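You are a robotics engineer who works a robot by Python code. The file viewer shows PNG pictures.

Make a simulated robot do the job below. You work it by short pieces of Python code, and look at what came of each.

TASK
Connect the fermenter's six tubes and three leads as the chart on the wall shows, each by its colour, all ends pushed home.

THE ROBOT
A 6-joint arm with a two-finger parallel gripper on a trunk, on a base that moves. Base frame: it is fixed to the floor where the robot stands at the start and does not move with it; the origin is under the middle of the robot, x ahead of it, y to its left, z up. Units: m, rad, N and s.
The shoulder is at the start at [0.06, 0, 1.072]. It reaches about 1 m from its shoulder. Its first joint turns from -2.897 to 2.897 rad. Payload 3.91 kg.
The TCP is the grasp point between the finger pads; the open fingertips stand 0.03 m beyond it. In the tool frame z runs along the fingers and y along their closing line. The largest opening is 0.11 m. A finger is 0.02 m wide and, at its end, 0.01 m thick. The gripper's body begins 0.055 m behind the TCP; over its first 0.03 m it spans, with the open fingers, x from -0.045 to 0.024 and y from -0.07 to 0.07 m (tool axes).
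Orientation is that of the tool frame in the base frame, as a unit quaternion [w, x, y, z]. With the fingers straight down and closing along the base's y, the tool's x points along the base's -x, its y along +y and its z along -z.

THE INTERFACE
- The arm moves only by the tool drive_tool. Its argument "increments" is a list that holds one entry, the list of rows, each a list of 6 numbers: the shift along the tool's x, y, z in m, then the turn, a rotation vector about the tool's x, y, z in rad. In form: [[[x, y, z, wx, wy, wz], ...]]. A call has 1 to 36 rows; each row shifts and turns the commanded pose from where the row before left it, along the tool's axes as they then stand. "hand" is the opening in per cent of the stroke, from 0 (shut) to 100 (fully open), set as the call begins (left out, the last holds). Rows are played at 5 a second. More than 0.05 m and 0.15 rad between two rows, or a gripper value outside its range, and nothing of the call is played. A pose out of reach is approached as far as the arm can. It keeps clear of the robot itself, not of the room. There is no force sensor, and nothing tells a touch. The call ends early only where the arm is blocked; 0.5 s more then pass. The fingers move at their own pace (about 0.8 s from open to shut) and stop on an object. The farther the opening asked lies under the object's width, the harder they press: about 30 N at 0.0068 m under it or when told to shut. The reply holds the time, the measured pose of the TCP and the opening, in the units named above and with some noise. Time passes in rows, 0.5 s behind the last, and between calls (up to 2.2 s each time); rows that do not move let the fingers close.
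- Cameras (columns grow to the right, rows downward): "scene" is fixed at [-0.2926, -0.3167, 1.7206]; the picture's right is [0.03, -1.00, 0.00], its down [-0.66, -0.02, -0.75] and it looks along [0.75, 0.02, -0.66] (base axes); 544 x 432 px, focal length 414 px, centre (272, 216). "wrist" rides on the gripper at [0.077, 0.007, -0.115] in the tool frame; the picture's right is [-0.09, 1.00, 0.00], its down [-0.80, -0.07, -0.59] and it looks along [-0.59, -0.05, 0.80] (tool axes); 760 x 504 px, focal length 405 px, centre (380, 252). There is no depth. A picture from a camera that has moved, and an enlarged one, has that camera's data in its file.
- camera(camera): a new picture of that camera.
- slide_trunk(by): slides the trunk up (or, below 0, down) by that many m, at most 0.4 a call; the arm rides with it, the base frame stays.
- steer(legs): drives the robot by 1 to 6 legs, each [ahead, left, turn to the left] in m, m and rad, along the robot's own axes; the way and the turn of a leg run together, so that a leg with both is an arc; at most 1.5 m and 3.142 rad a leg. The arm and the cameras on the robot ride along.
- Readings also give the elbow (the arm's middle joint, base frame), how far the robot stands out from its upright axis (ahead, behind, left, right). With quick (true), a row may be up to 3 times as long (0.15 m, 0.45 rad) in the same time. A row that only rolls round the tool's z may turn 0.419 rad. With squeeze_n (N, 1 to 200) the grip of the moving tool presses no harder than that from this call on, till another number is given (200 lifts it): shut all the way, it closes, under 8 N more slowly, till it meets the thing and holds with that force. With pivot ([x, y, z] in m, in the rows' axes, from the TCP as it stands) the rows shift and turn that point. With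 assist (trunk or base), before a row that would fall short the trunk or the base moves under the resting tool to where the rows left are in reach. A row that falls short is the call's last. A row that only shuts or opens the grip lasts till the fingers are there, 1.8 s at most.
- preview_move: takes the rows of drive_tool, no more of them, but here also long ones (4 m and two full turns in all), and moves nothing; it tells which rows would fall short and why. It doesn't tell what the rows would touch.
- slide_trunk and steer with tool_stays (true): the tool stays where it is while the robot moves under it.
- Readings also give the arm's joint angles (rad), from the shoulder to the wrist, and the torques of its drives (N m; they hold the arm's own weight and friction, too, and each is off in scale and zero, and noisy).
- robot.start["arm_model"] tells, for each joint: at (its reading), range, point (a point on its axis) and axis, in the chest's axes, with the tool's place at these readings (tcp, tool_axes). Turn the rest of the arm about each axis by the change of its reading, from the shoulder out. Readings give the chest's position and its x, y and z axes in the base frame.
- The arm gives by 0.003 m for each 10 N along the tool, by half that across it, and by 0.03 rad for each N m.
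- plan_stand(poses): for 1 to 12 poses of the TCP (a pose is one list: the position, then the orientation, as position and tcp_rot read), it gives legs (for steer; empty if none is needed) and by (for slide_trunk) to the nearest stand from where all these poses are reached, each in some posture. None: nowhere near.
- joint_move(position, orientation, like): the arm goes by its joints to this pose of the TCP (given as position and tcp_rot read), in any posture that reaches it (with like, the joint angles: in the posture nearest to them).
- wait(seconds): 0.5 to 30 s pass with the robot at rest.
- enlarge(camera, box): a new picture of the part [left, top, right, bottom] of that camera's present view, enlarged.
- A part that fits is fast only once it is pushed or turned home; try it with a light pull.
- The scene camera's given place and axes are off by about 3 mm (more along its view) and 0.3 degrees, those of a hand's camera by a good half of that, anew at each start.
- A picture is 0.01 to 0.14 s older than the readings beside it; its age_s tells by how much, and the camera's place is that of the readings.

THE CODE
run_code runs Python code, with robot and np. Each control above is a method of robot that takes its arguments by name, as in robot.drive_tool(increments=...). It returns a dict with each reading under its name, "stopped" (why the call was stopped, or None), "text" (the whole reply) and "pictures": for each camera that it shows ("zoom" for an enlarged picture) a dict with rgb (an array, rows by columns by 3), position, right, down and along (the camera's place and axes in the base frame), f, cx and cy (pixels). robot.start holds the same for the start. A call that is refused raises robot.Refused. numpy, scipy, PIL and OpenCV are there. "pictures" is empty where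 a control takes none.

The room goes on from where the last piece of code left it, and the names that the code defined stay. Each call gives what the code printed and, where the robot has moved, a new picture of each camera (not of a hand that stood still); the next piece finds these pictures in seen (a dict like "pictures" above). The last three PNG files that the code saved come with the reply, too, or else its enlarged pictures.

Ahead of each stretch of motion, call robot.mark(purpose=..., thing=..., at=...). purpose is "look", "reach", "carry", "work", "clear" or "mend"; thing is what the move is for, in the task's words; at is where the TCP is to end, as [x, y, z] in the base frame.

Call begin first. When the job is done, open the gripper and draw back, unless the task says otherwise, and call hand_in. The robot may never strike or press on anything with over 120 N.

Request:
begin()

```text
The code runs in /workdir/runs/start0.
time: 0.0
position: [0.2966, 0.3821, 1.1378]
tcp_rot: [0.001, 0.0, 1.0, -0.001]
width: 0.11
joint angles: [-1.161, 0.374, 0.0, 1.473, 0.0, 1.295, 1.161]
joint torques: [0.03, -14.48, -0.05, -9.21, -0.82, 0.04, 0.17]
elbow: [0.1062, 0.1016, 1.4908]
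trunk travel left (down, up): [-0.487, 0.053]
robot x, y, heading: [0.0006, 0.0024, -0.001]
stands out: [0.344, 0.28, 0.457, 0.28]
chest position: [-0.0003, 0.0016, 1.0726]
chest axes: [[1.0, 0.0, -0.0001], [0.0, 1.0, -0.0012], [0.0001, 0.0012, 1.0]]
at 0 s; pictures: scene, wrist
```

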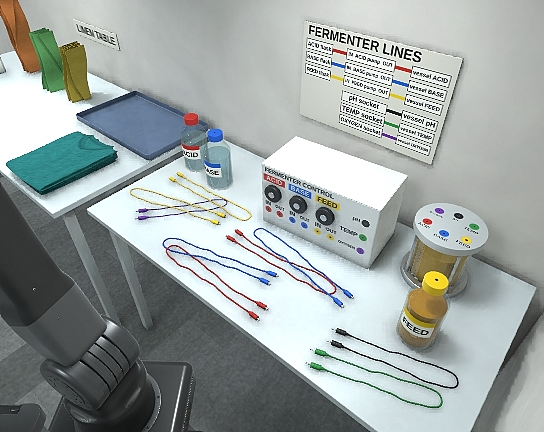

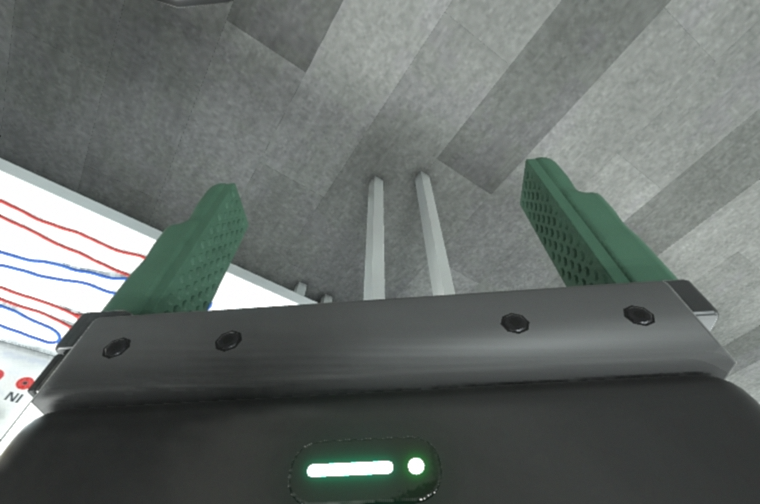

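```python
from PIL import Image
print(robot.start.keys())
print(robot.start['arm_model'])
print(robot.start['pictures']['scene'].keys())
for k,v in robot.start['pictures'].items():
    print(k,{a:b for a,b in v.items() if a!='rgb'})
def zoom(box,name,cam='scene'):
    r=robot.enlarge(camera=cam,box=box)
    p=r['pictures']['zoom']
    Image.fromarray(p['rgb']).save(name)
    return p
z1=zoom([290,10,480,170],'a.png')
z2=zoom([250,130,420,280],'b.png')
z3=zoom([380,190,510,360],'c.png')
print({a:b for a,b in z1.items() if a!='rgb'}, z1['rgb'].shape)
```

```text
dict_keys(['stopped', 'text', 'time', 'position', 'tcp_rot', 'width', 'joint angles', 'joint torques', 'elbow', 'trunk travel left (down, up)', 'robot x, y, heading', 'stands out', 'chest position', 'chest axes', 'pictures', 'arm_model'])
{'at': [-1.16012, 0.37402, 0.0, 1.47341, 0.0, 1.29416, 1.16029], 'range': [[-2.86234, 2.86234], [-1.46608, 2.05949], [0.0, 0.0], [0.03491, 2.6529], [-2.86234, 2.86234], [-2.00713, 2.00713], [-3.00197, 3.00197]], 'point': [[0.0599, -0.001, -0.1799], [0.0599, -0.0012, 0.0001], [0.0787, 0.0418, 0.1203], [0.104, 0.0996, 0.4188], [0.1428, 0.1888, 0.3393], [0.2965, 0.3788, 0.2727], [0.2965, 0.3789, 0.2027]], 'axis': [[0.0001, 0.0012, -1.0], [-0.9169, 0.3992, 0.0004], [0.0, 0.0, 0.0], [-0.9169, 0.3992, 0.0004], [0.384, 0.8823, -0.2721], [-0.9169, 0.3991, 0.0003], [0.0001, 0.0011, -1.0]], 'slides': [False, False, False, False, False, False, False], 'tcp': [0.2965, 0.379, 0.0677], 'tool_axes': [[-1.0, 0.0, -0.0001], [0.0, 1.0, 0.0011], [0.0001, 0.0011, -1.0]]}
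dict_keys(['position', 'right', 'down', 'along', 'f', 'cx', 'cy', 'age_s', 'rgb'])
scene {'position': array([-0.2926, -0.3167,  1.7206]), 'right': array([ 0.0306, -0.9995,  0.    ]), 'down': array([-0.6583, -0.0201, -0.7525]), 'along': array([ 0.7522,  0.023 , -0.6586]), 'f': 413.5, 'cx': 272.0, 'cy': 216.0, 'age_s': 0.037}
wrist {'position': array([0.22  , 0.3893, 1.2525]), 'right': array([ 8.640e-02,  9.962e-01, -4.000e-04]), 'down': array([ 0.8007, -0.0692,  0.595 ]), 'along': array([ 0.5928, -0.0517, -0.8037]), 'f': 404.8, 'cx': 380.0, 'cy': 252.0, 'age_s': 0.027}
{'position': array([-0.2926, -0.3167,  1.7206]), 'right': array([ 0.0306, -0.9995,  0.    ]), 'down': array([-0.6583, -0.0201, -0.7525]), 'along': array([ 0.7522,  0.023 , -0.6586]), 'f': 1116.4, 'cx': -33.1, 'cy': 556.2, 'age_s': 0.037} (432, 544, 3)
at 0 s; pictures: a.png, b.png, c.png
```

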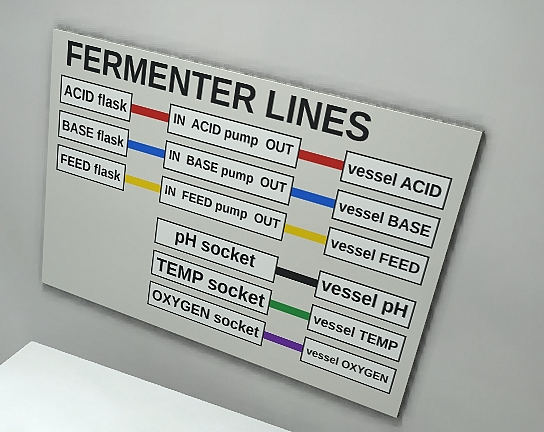

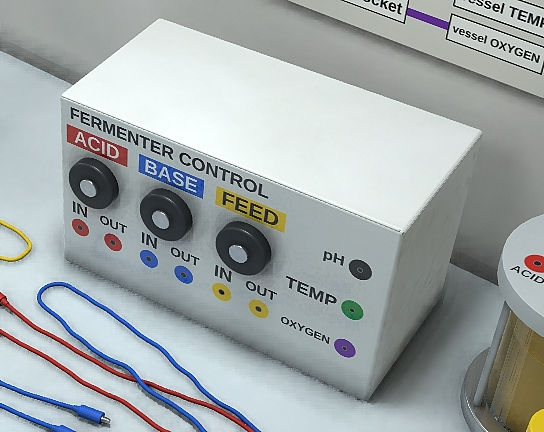

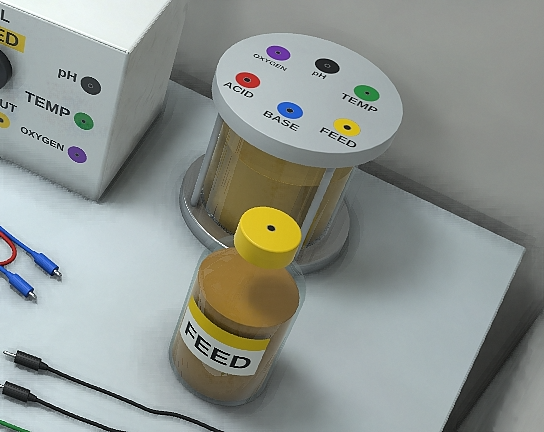

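```python
z4=zoom([120,100,270,240],'a.png')
z5=zoom([150,210,370,340],'b.png')
z6=zoom([290,300,480,425],'c.png')
```

```text
at 0 s; pictures: a.png, b.png, c.png
```

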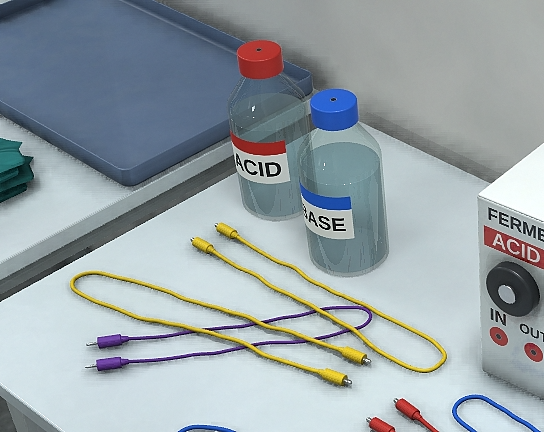

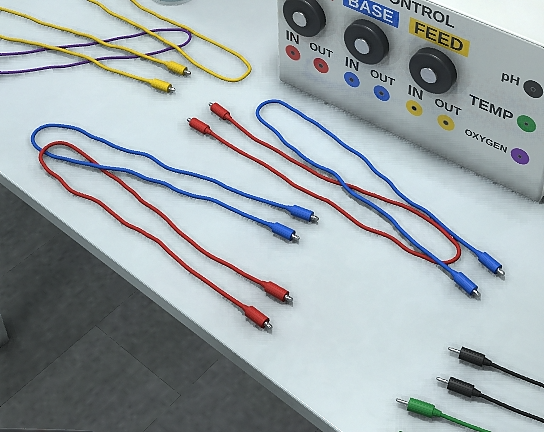

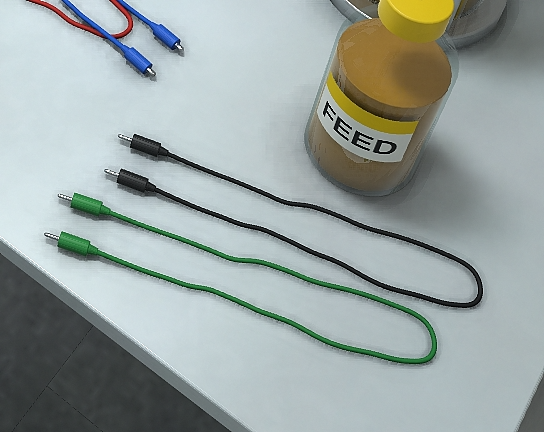

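```python
def zoomc(cx,cy,name,cam='scene',k=6):
    W,H=(544,432) if cam=='scene' else (760,504)
    w,h=W/k,H/k
    l=int(round(min(max(cx-w/2,0),W-w))); t=int(round(min(max(cy-h/2,0),H-h)))
    return zoom([l,t,int(l+np.ceil(w)),int(t+np.ceil(h))],name,cam)
za=zoomc(340,350,'a.png')
zb=zoomc(260,295,'b.png')
zc=zoomc(330,290,'c.png')
```

```text
at 0 s; pictures: a.png, b.png, c.png
```

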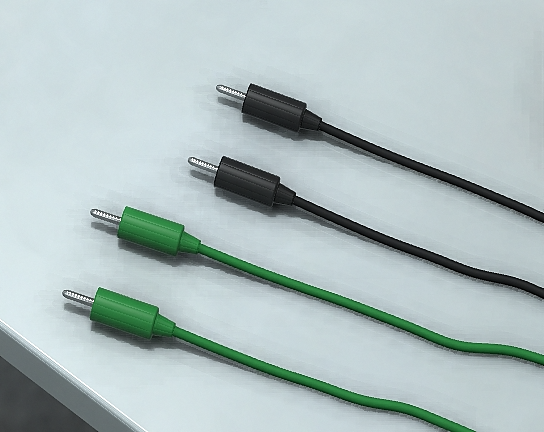

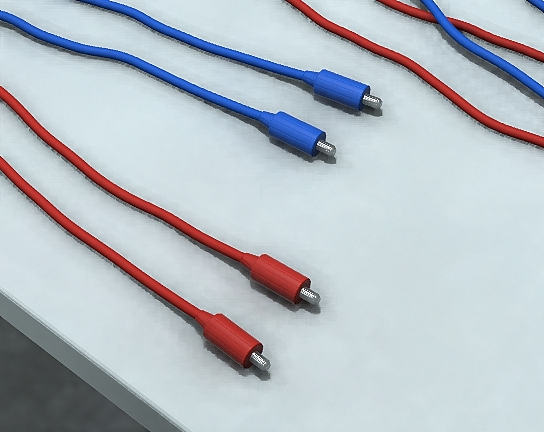

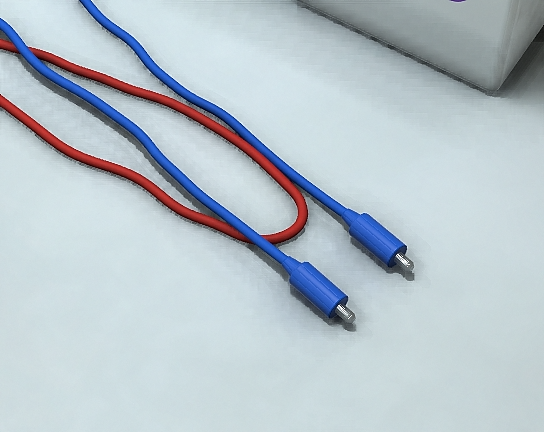

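```python
zd=zoomc(295,210,'a.png')
ze=zoomc(345,230,'b.png')
zf=zoomc(450,235,'c.png')
```

```text
at 0 s; pictures: a.png, b.png, c.png
```

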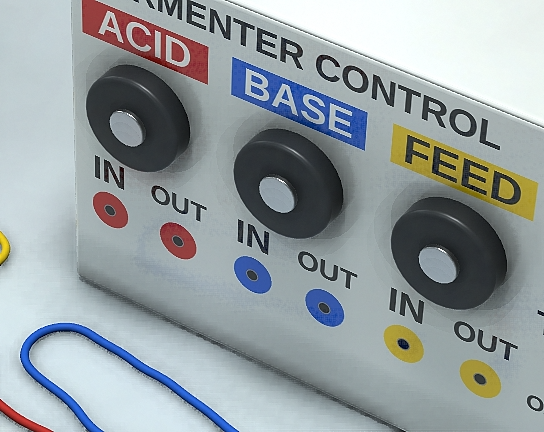

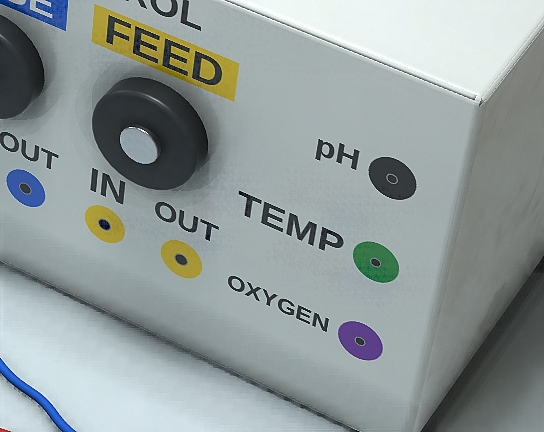

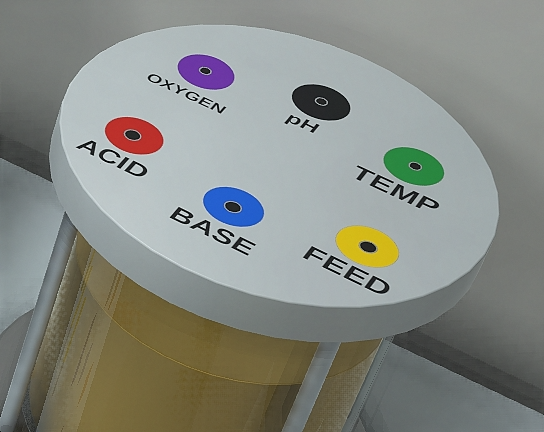

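```python
zg=zoomc(170,200,'a.png')
zh=zoomc(220,215,'b.png')
zi=zoomc(205,140,'c.png')
```

```text
at 0 s; pictures: a.png, b.png, c.png
```

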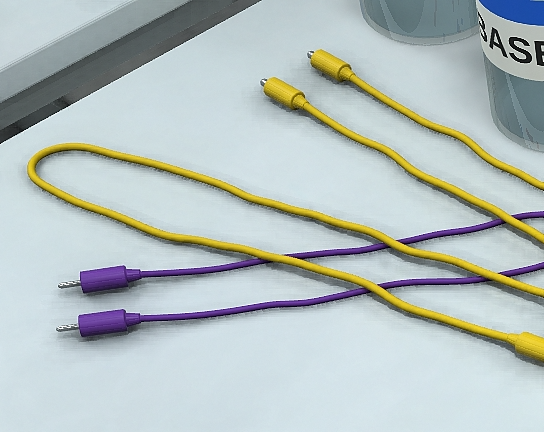

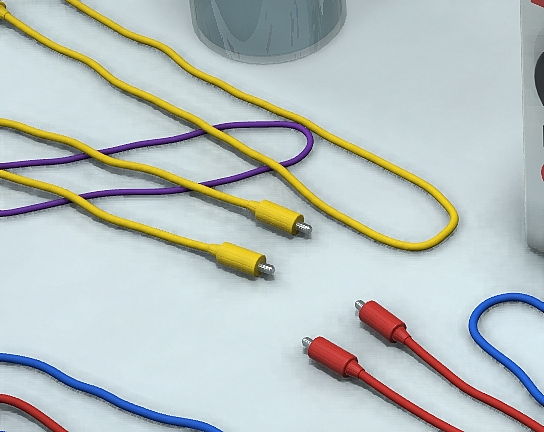

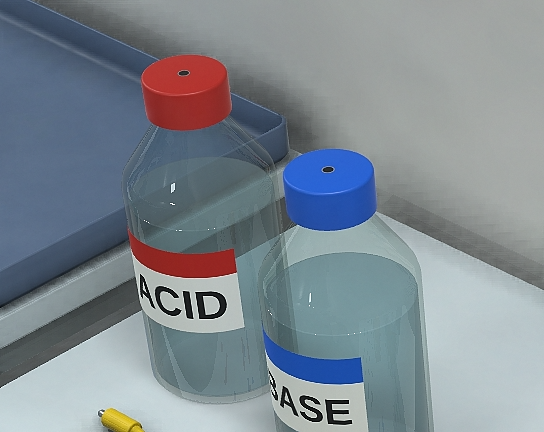

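```python
from scipy.spatial.transform import Rotation as Rot
from scipy.optimize import least_squares
import cv2
np.set_printoptions(precision=4,suppress=True,linewidth=150)
def ray(p,u,v):
    d=p['along']+p['right']*(u-p['cx'])/p['f']+p['down']*(v-p['cy'])/p['f']
    return np.array(p['position']),d/np.linalg.norm(d)
def onz(p,u,v,z):
    o,d=ray(p,u,v); return o+d*(z-o[2])/d[2]
def proj(p,X):
    X=np.array(X,float)-p['position']
    a=X@p['along']
    return np.stack([p['cx']+p['f']*(X@p['right'])/a,p['cy']+p['f']*(X@p['down'])/a],-1)
def tri(rays):
    A=np.zeros((3,3));b=np.zeros(3)
    for o,d in rays:
        M=np.eye(3)-np.outer(d,d);A+=M;b+=M@o
    X=np.linalg.solve(A,b)
    return X,[np.linalg.norm(np.cross(X-o,d)) for o,d in rays]
S0=robot.start['pictures']['scene'];W0=robot.start['pictures']['wrist']
w1=zoom([0,150,240,430],'a.png','wrist')
w2=zoom([0,280,120,430],'b.png','wrist')
Image.fromarray(S0['rgb']).resize((1632,1296),Image.LANCZOS).save('c.png')
```

```text
at 0 s; pictures: a.png, b.png, c.png
```

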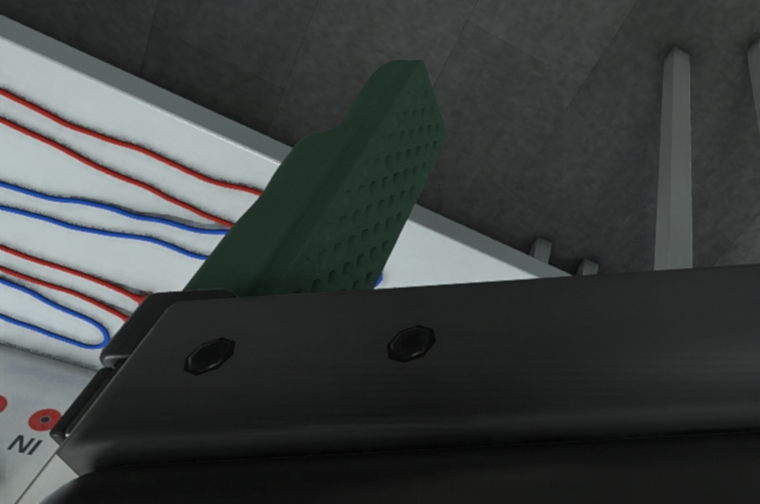

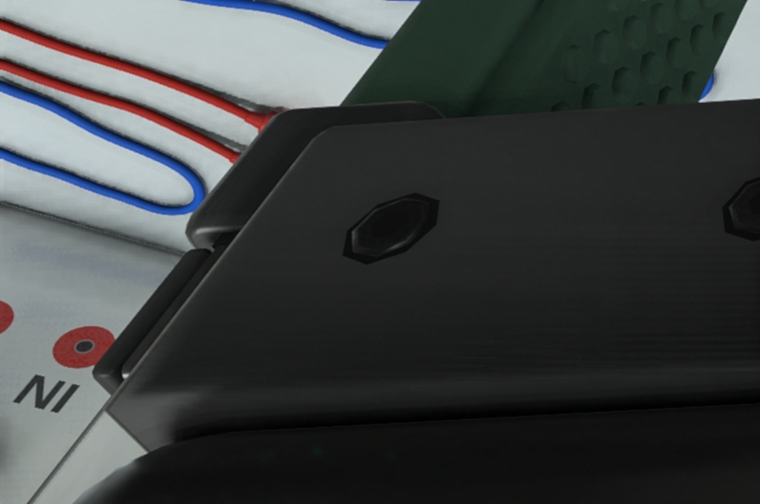

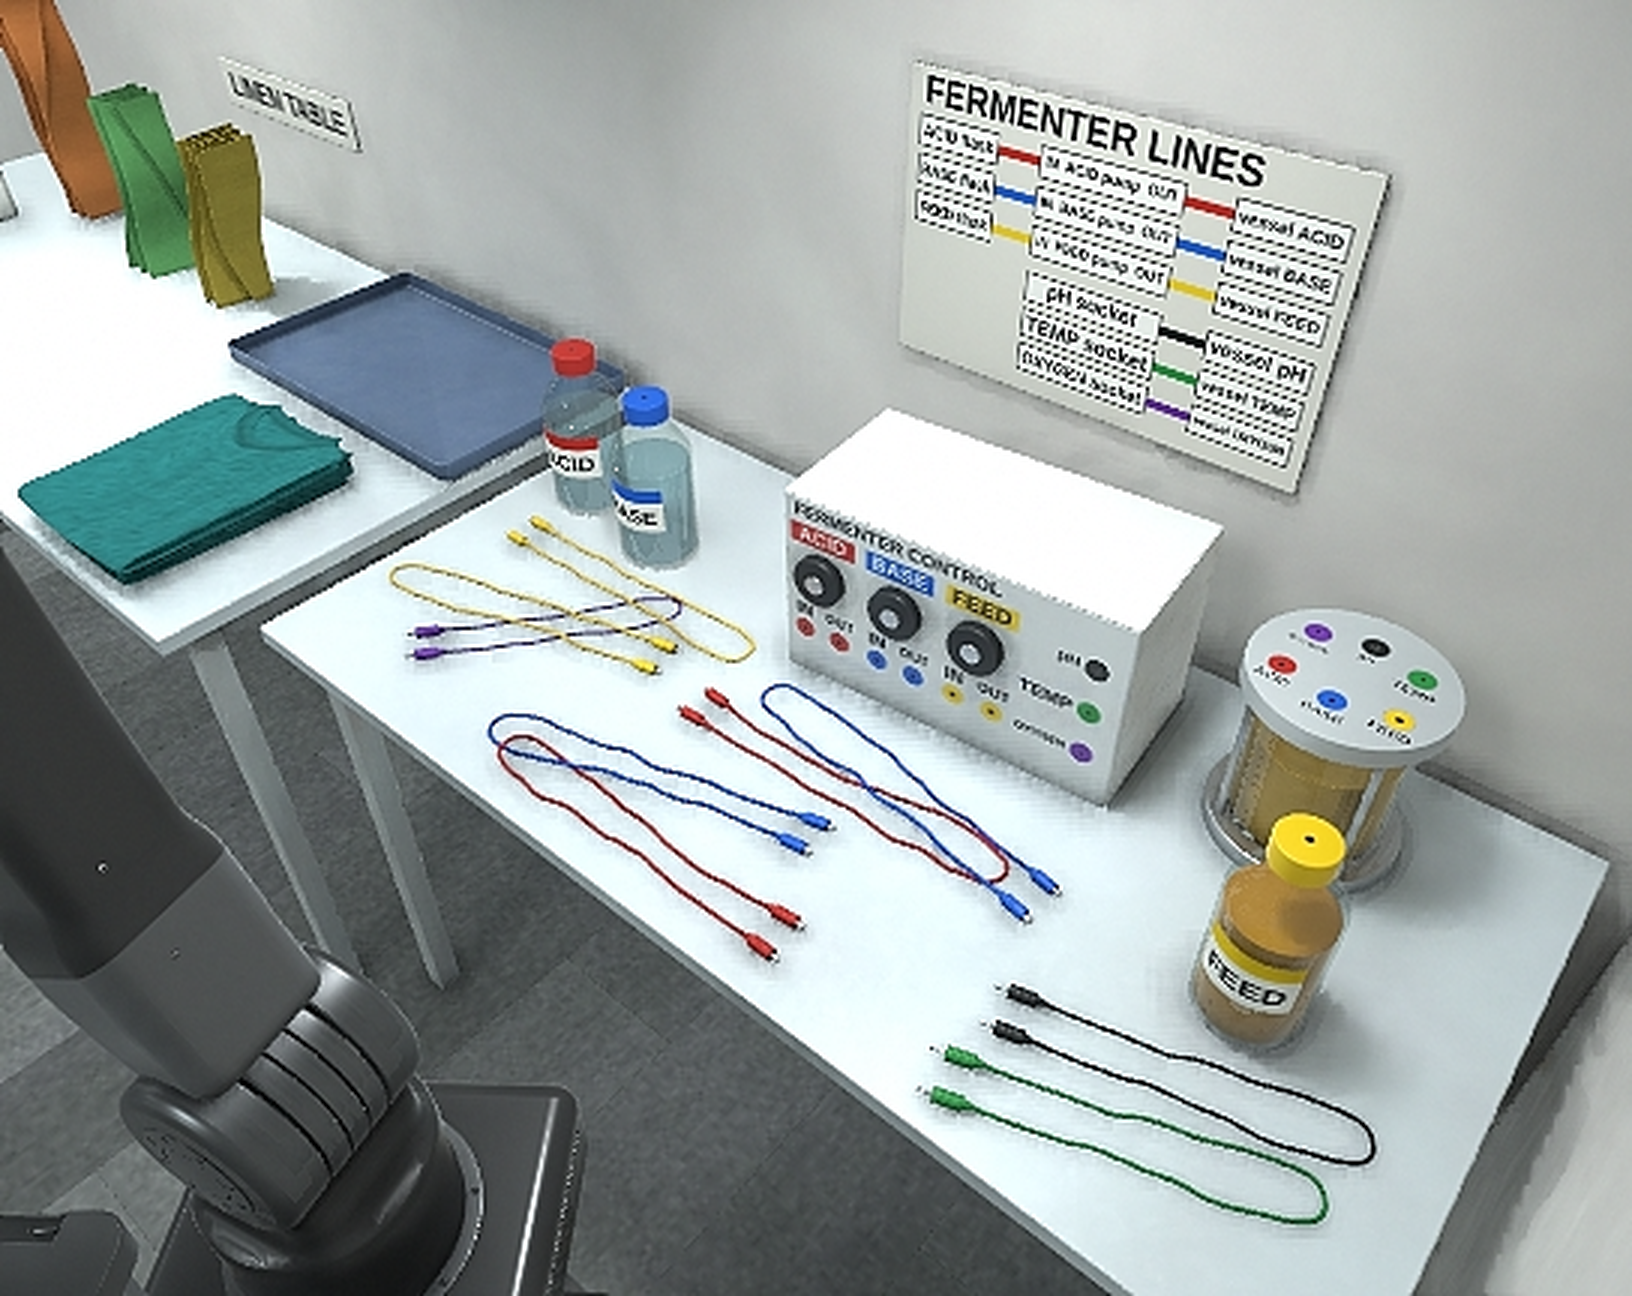

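```python
X,e=tri([ray(w2,84.5,346.5),ray(zd,110.5,210)]);print('acid in',X,e)
X,e=tri([ray(w2,205,192),ray(zd,22,355)]);print('blue loop',X,e)
X,e=tri([ray(w2,256,119),ray(zh,357,372)]);print('red neck',X,e)
X,e=tri([ray(w2,231,156),ray(zh,406,338)]);print('red neck2',X,e)
```

```text
acid in [ 0.763  -0.2727  0.8264] [np.float64(0.0006665106716486506), np.float64(0.0006665106716487215)]
blue loop [ 0.7174 -0.2242  0.7615] [np.float64(0.003081654309400683), np.float64(0.003081654309400869)]
red neck [ 0.6675 -0.1652  0.7669] [np.float64(0.0005056268692241589), np.float64(0.000505626869223974)]
red neck2 [ 0.6911 -0.1902  0.7694] [np.float64(0.0015153139893560807), np.float64(0.0015153139893563019)]
at 0 s; pictures: none, as the robot has not moved
```

```python
ZT=0.76
def s3(u,v,z=ZT): return onz(S0,u/3,v/3,z)
for n,(u,v) in dict(FL=(262,628),Fmid=(1125,1295),BR=(1608,862),R=(1413,1295),L=(540,470),boxFL=(790,660),boxFR=(1108,805),boxBR=(1185,700)).items():
    print(n,s3(u,v))
# rectified top view
def topview(pics,z,x0=0.1,x1=1.15,y0=-1.1,y1=0.5,res=0.001):
    ys=np.arange(y1,y0,-res);xs=np.arange(x1,x0,-res)
    Y,Xx=np.meshgrid(ys,xs)
    P=np.stack([Xx,Y,np.full_like(Y,z)],-1)
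    out=np.zeros(Y.shape+(3,),np.uint8)
    for p in pics:
        uv=proj(p,P).astype(np.float32)-0.5
        im=cv2.remap(p['rgb'],uv[...,0],uv[...,1],cv2.INTER_LINEAR)
        h,w=p['rgb'].shape[:2]
        m=(uv[...,0]>0)&(uv[...,0]<w-1)&(uv[...,1]>0)&(uv[...,1]<h-1)
        out[m]=im[m]
    out=np.ascontiguousarray(out)
    for x in np.arange(np.ceil(x0*10)/10,x1,0.1):
        r=int((x1-x)/res);cv2.line(out,(0,r),(out.shape[1],r),(255,128,0),1);cv2.putText(out,'%.1f'%x,(2,r-2),0,0.5,(255,0,0),1)
    for y in np.arange(np.ceil(y0*10)/10,y1,0.1):
        c=int((y1-y)/res);cv2.line(out,(c,0),(c,out.shape[0]),(255,128,0),1);cv2.putText(out,'%.1f'%y,(c+2,14),0,0.5,(255,0,0),1)
    return out
Image.fromarray(topview([S0,z3,z2,z4,z5,z6],ZT+0.003)).save('a.png')
```

```text
FL [0.8206 0.3812 0.76  ]
Fmid [ 0.088  -0.5328  0.76  ]
BR [ 0.5093 -1.0704  0.76  ]
R [ 0.0945 -0.7449  0.76  ]
L [1.1726 0.1164 0.76  ]
boxFL [ 0.7824 -0.2536  0.76  ]
boxFR [ 0.5689 -0.5904  0.76  ]
boxBR [ 0.7286 -0.6997  0.76  ]
at 0 s; pictures: a.png
```

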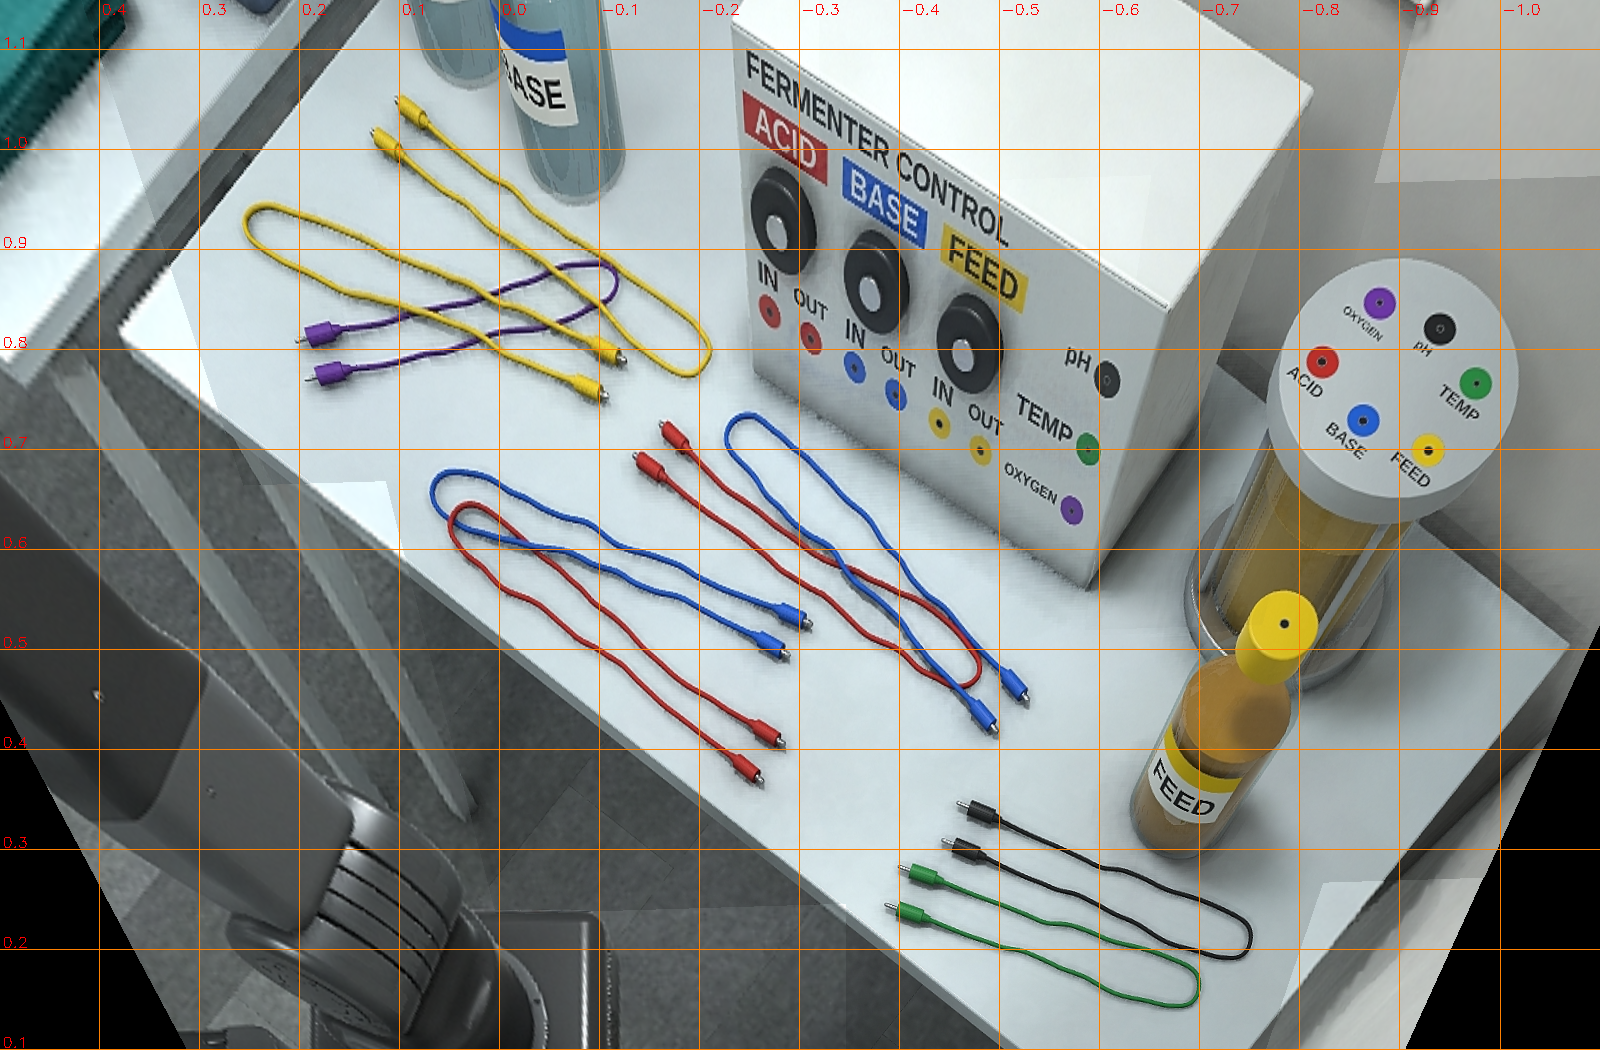

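```python
r=robot.camera(camera='wrist');print(r.keys());print(r['text'])
for i in range(5):
    r=robot.camera(camera='wrist');p=r['pictures']['wrist'];print(p['position'],p['along'],r.get('position'),r.get('time'))
r=robot.preview_move(increments=[[[0,0,0.01,0,0,0]]]);print(r)
for n,(p,u,v) in dict(aI=(zd,110.5,210),aO=(zd,178,241),bI=(zd,252.5,274.5),bO=(zd,324,308),fI=(zd,403.5,344),fO=(zd,480,379)).items():
    print(n,onz(p,u,v,0.8264))
print('chest corner',[s3(575,1090,z) for z in (0.8,0.85,0.89)])
w3=zoom([150,170,290,330],'a.png','wrist')
w4=zoom([490,140,690,310],'b.png','wrist')
```

```text
dict_keys(['stopped', 'text', 'taken', 'pictures'])
taken
[0.22   0.3893 1.2525] [ 0.5928 -0.0517 -0.8037] None None
[0.22   0.3893 1.2525] [ 0.5928 -0.0517 -0.8037] None None
[0.22   0.3893 1.2525] [ 0.5928 -0.0517 -0.8037] None None
[0.22   0.3893 1.2525] [ 0.5928 -0.0517 -0.8037] None None
[0.22   0.3893 1.2525] [ 0.5928 -0.0517 -0.8037] None None
{'stopped': None, 'text': 'every row is in reach', 'every row is in reach': '', 'pictures': {}}
aI [ 0.7639 -0.2726  0.8264]
aO [ 0.7386 -0.3109  0.8264]
bI [ 0.7121 -0.3518  0.8264]
bO [ 0.6863 -0.3899  0.8264]
fI [ 0.6594 -0.431   0.8264]
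fO [ 0.6341 -0.4692  0.8264]
chest corner [array([ 0.2157, -0.1081,  0.8   ]), array([ 0.1881, -0.1194,  0.85  ]), array([ 0.166 , -0.1285,  0.89  ])]
at 0 s; pictures: scene, wrist, a.png, b.png
```

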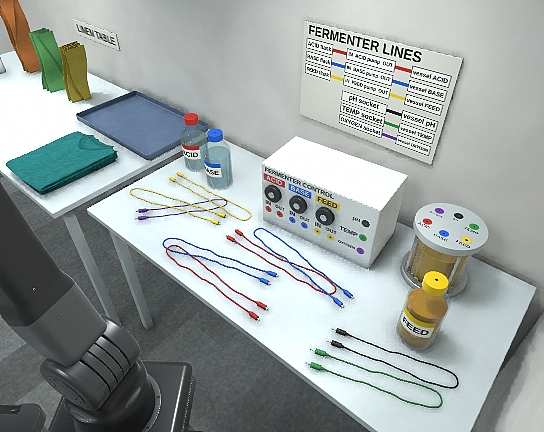

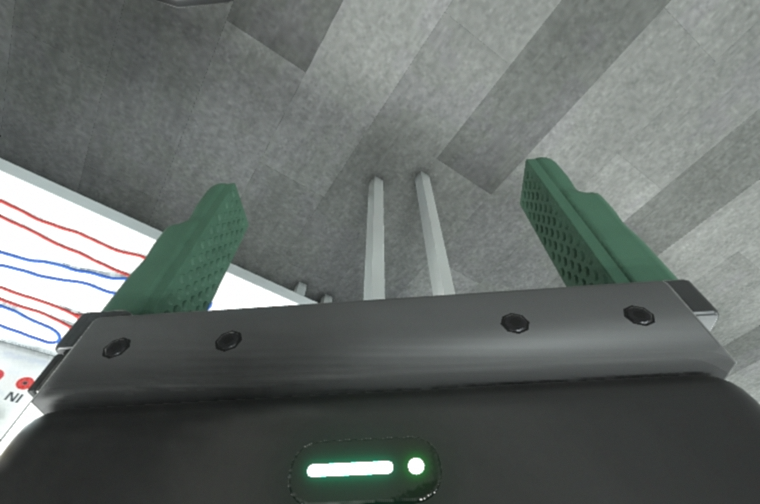

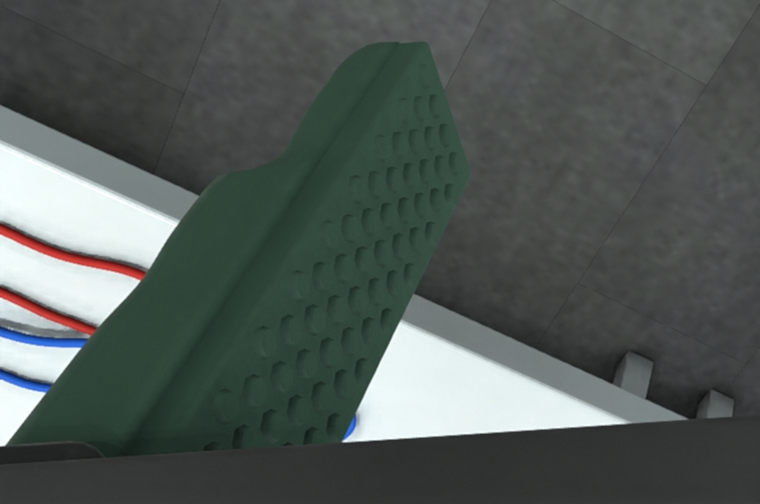

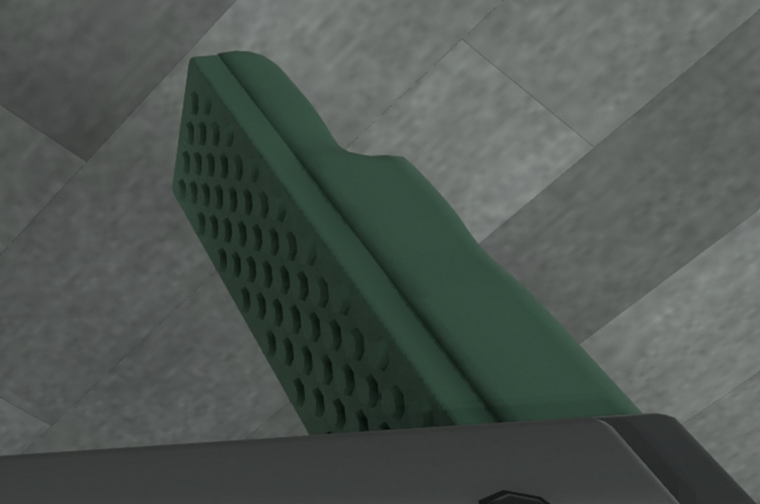

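```python
def q2R(q): return Rot.from_quat([q[1],q[2],q[3],q[0]]).as_matrix()
def R2q(R):
    q=Rot.from_matrix(R).as_quat();return [float(q[3]),float(q[0]),float(q[1]),float(q[2])]
P0=np.array(robot.start['position']);R0=q2R(robot.start['tcp_rot'])
print(robot.start['tcp_rot'],robot.start['position'])
def totool(p,P,R):
    o=dict(p);o['position']=R.T@(p['position']-P)
    for k in('right','down','along'):o[k]=R.T@p[k]
    return o
t=totool(W0,P0,R0);print({a:b for a,b in t.items() if a!='rgb'})
def ony(p,u,v,y):
    o,d=ray(p,u,v);return o+d*(y-o[1])/d[1]
t3=totool(w3,P0,R0);t4=totool(w4,P0,R0)
for u,v in [(428,43),(469,172),(342,441),(165,445)]: print('L',ony(t3,u,v,-0.055))
for u,v in [(191,58),(172,187),(310,433),(466,424)]: print('R',ony(t4,u,v,0.055))
def onx(p,u,v,x):
    o,d=ray(p,u,v);return o+d*(x-o[0])/d[0]
for u,v in [(191,58),(245,52),(275,65),(345,150),(405,158),(480,243),(640,412)]: print('Rside',onx(t4,u,v,0.010))
zv1=zoomc(437,275,'a.png');zv2=zoomc(420,320,'b.png');zv3=zoomc(207,160,'c.png')
```

```text
[0.001, 0.0, 1.0, -0.001] [0.2966, 0.3821, 1.1378]
{'position': array([ 0.0764,  0.007 , -0.1149]), 'right': array([-0.0864,  0.9962, -0.0014]), 'down': array([-0.8019, -0.0704, -0.5933]), 'along': array([-0.5912, -0.0501,  0.805 ]), 'f': 404.8, 'cx': 380.0, 'cy': 252.0, 'age_s': 0.027}
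L [ 0.0096 -0.055   0.0274]
L [-0.0089 -0.055   0.0269]
L [-0.0094 -0.055  -0.0225]
L [ 0.0106 -0.055  -0.0433]
R [0.0116 0.055  0.0237]
R [-0.0068  0.055   0.0242]
R [-0.0069  0.055  -0.0249]
R [ 0.0129  0.055  -0.0465]
Rside [0.01   0.0562 0.0271]
Rside [0.01   0.063  0.0276]
Rside [0.01   0.0653 0.0232]
Rside [0.01   0.0651 0.0011]
Rside [ 0.01    0.0703 -0.0016]
Rside [ 0.01    0.0701 -0.0184]
Rside [ 0.01    0.0705 -0.0432]
at 0 s; pictures: a.png, b.png, c.png
```

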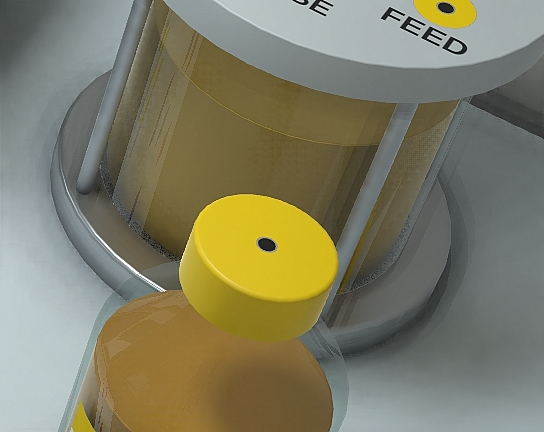

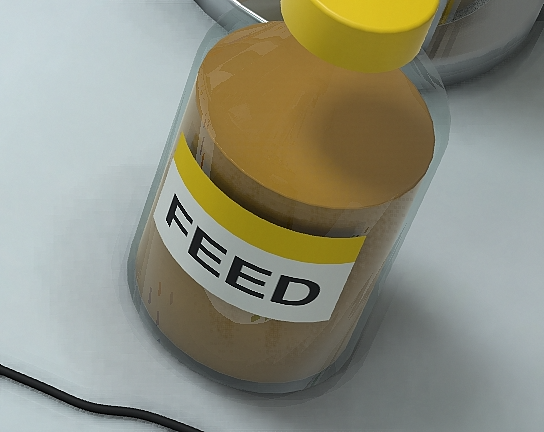

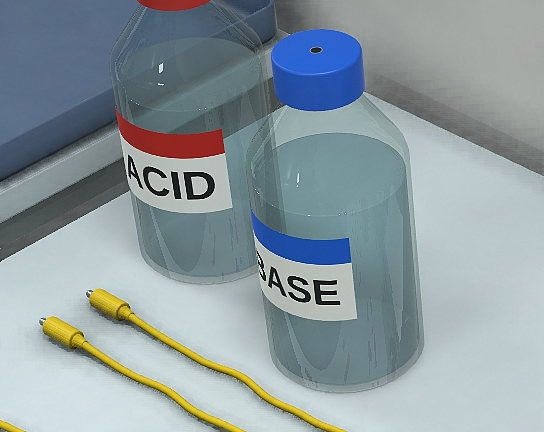

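```python
def fitcirc(P):
    P=np.array(P)[:,:2];c0=P.mean(0)
    s=least_squares(lambda a:np.linalg.norm(P-a[:2],axis=1)-a[2],[*c0,0.05]);return s.x,np.abs(s.fun).max()
def height_over(p,u,v,xy):
    o,d=ray(p,u,v);t=((np.array(xy)-o[:2])@d[:2])/(d[:2]@d[:2]);return o+t*d
c,e=fitcirc([onz(zv2,u,v,ZT) for u,v in [(128,285),(137,325),(170,363),(220,386),(270,393),(320,379),(352,350)]]);print('feed',c,e,height_over(zv1,267,244.5,c[:2]))
c,e=fitcirc([onz(zv3,u,v,ZT) for u,v in [(273,358),(290,381),(335,392),(380,386),(412,366),(423,345)]]);print('base',c,e,height_over(zv3,316,49.5,c[:2]))
c,e=fitcirc([onz(zv3,u,v,ZT) for u,v in [(143,255),(160,274),(200,283),(235,281),(258,274)]]);print('acid',c,e,height_over(zi,184,73,c[:2]))
c,e=fitcirc([onz(zv1,u,v,ZT) for u,v in [(52,190),(65,232),(100,275),(330,356),(375,347),(420,318)]]);print('vessel base',c,e)
lid=[(61,115),(80,65),(140,35),(220,24),(320,40),(420,85),(480,145),(498,205),(475,265),(410,298),(330,307),(230,291),(130,235),(75,170)]
for z in (0.94,0.96,0.98,1.0): print(z,fitcirc([onz(zf,u,v,z) for u,v in lid]))
# plugs: tip, body front centre, body rear centre, neck end
for n,p,pts in [('blk1',za,[(216,88),(248,97),(304,117),(321,125)]),('grn2',za,[(63,293),(95,303),(157,322),(175,330)]),('redA2',zb,[(269,367),(253,356),(212,327),(198,314)]),('blueB2',zc,[(354,321),(338,308),(298,273),(285,261)])]:
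    X=np.array([onz(p,u,v,ZT+0.008) for u,v in pts]);print(n,X[0],np.linalg.norm(np.diff(X,axis=0),axis=1))
big=lambda p,box,k,name: Image.fromarray(p['rgb']).crop(box).resize(((box[2]-box[0])*k,(box[3]-box[1])*k),Image.BICUBIC).save(name)
big(za,(50,190,220,350),6,'a.png');big(zc,(270,195,430,335),6,'b.png');big(zh,(200,185,420,390),5,'c.png')
```

```text
feed [ 0.3423 -0.6779  0.0496] 0.0016652516120711502 [ 0.3419 -0.6786  0.9792]
base [ 1.0003 -0.0748  0.049 ] 0.0007082804780975532 [ 1.0002 -0.0744  0.9785]
acid [1.1203 0.0297 0.0522] 0.0006536922074874135 [1.1195 0.033  0.9769]
vessel base [ 0.5557 -0.7813  0.0969] 0.0007346614399742074
0.94 (array([ 0.5761, -0.7915,  0.0981]), np.float64(0.002697103259425196))
0.96 (array([ 0.5538, -0.7793,  0.0956]), np.float64(0.002627999922553609))
0.98 (array([ 0.5316, -0.7671,  0.0931]), np.float64(0.002558896585322587))
1.0 (array([ 0.5093, -0.755 ,  0.0906]), np.float64(0.0024897932475231588))
blk1 [ 0.3443 -0.455   0.768 ] [0.0145 0.0257 0.008 ]
grn2 [ 0.2432 -0.3838  0.768 ] [0.0138 0.0263 0.0079]
redA2 [ 0.3646 -0.264   0.768 ] [0.0095 0.025  0.0099]
blueB2 [ 0.4136 -0.4968  0.768 ] [0.0099 0.0261 0.0089]
at 0 s; pictures: a.png, b.png, c.png
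```

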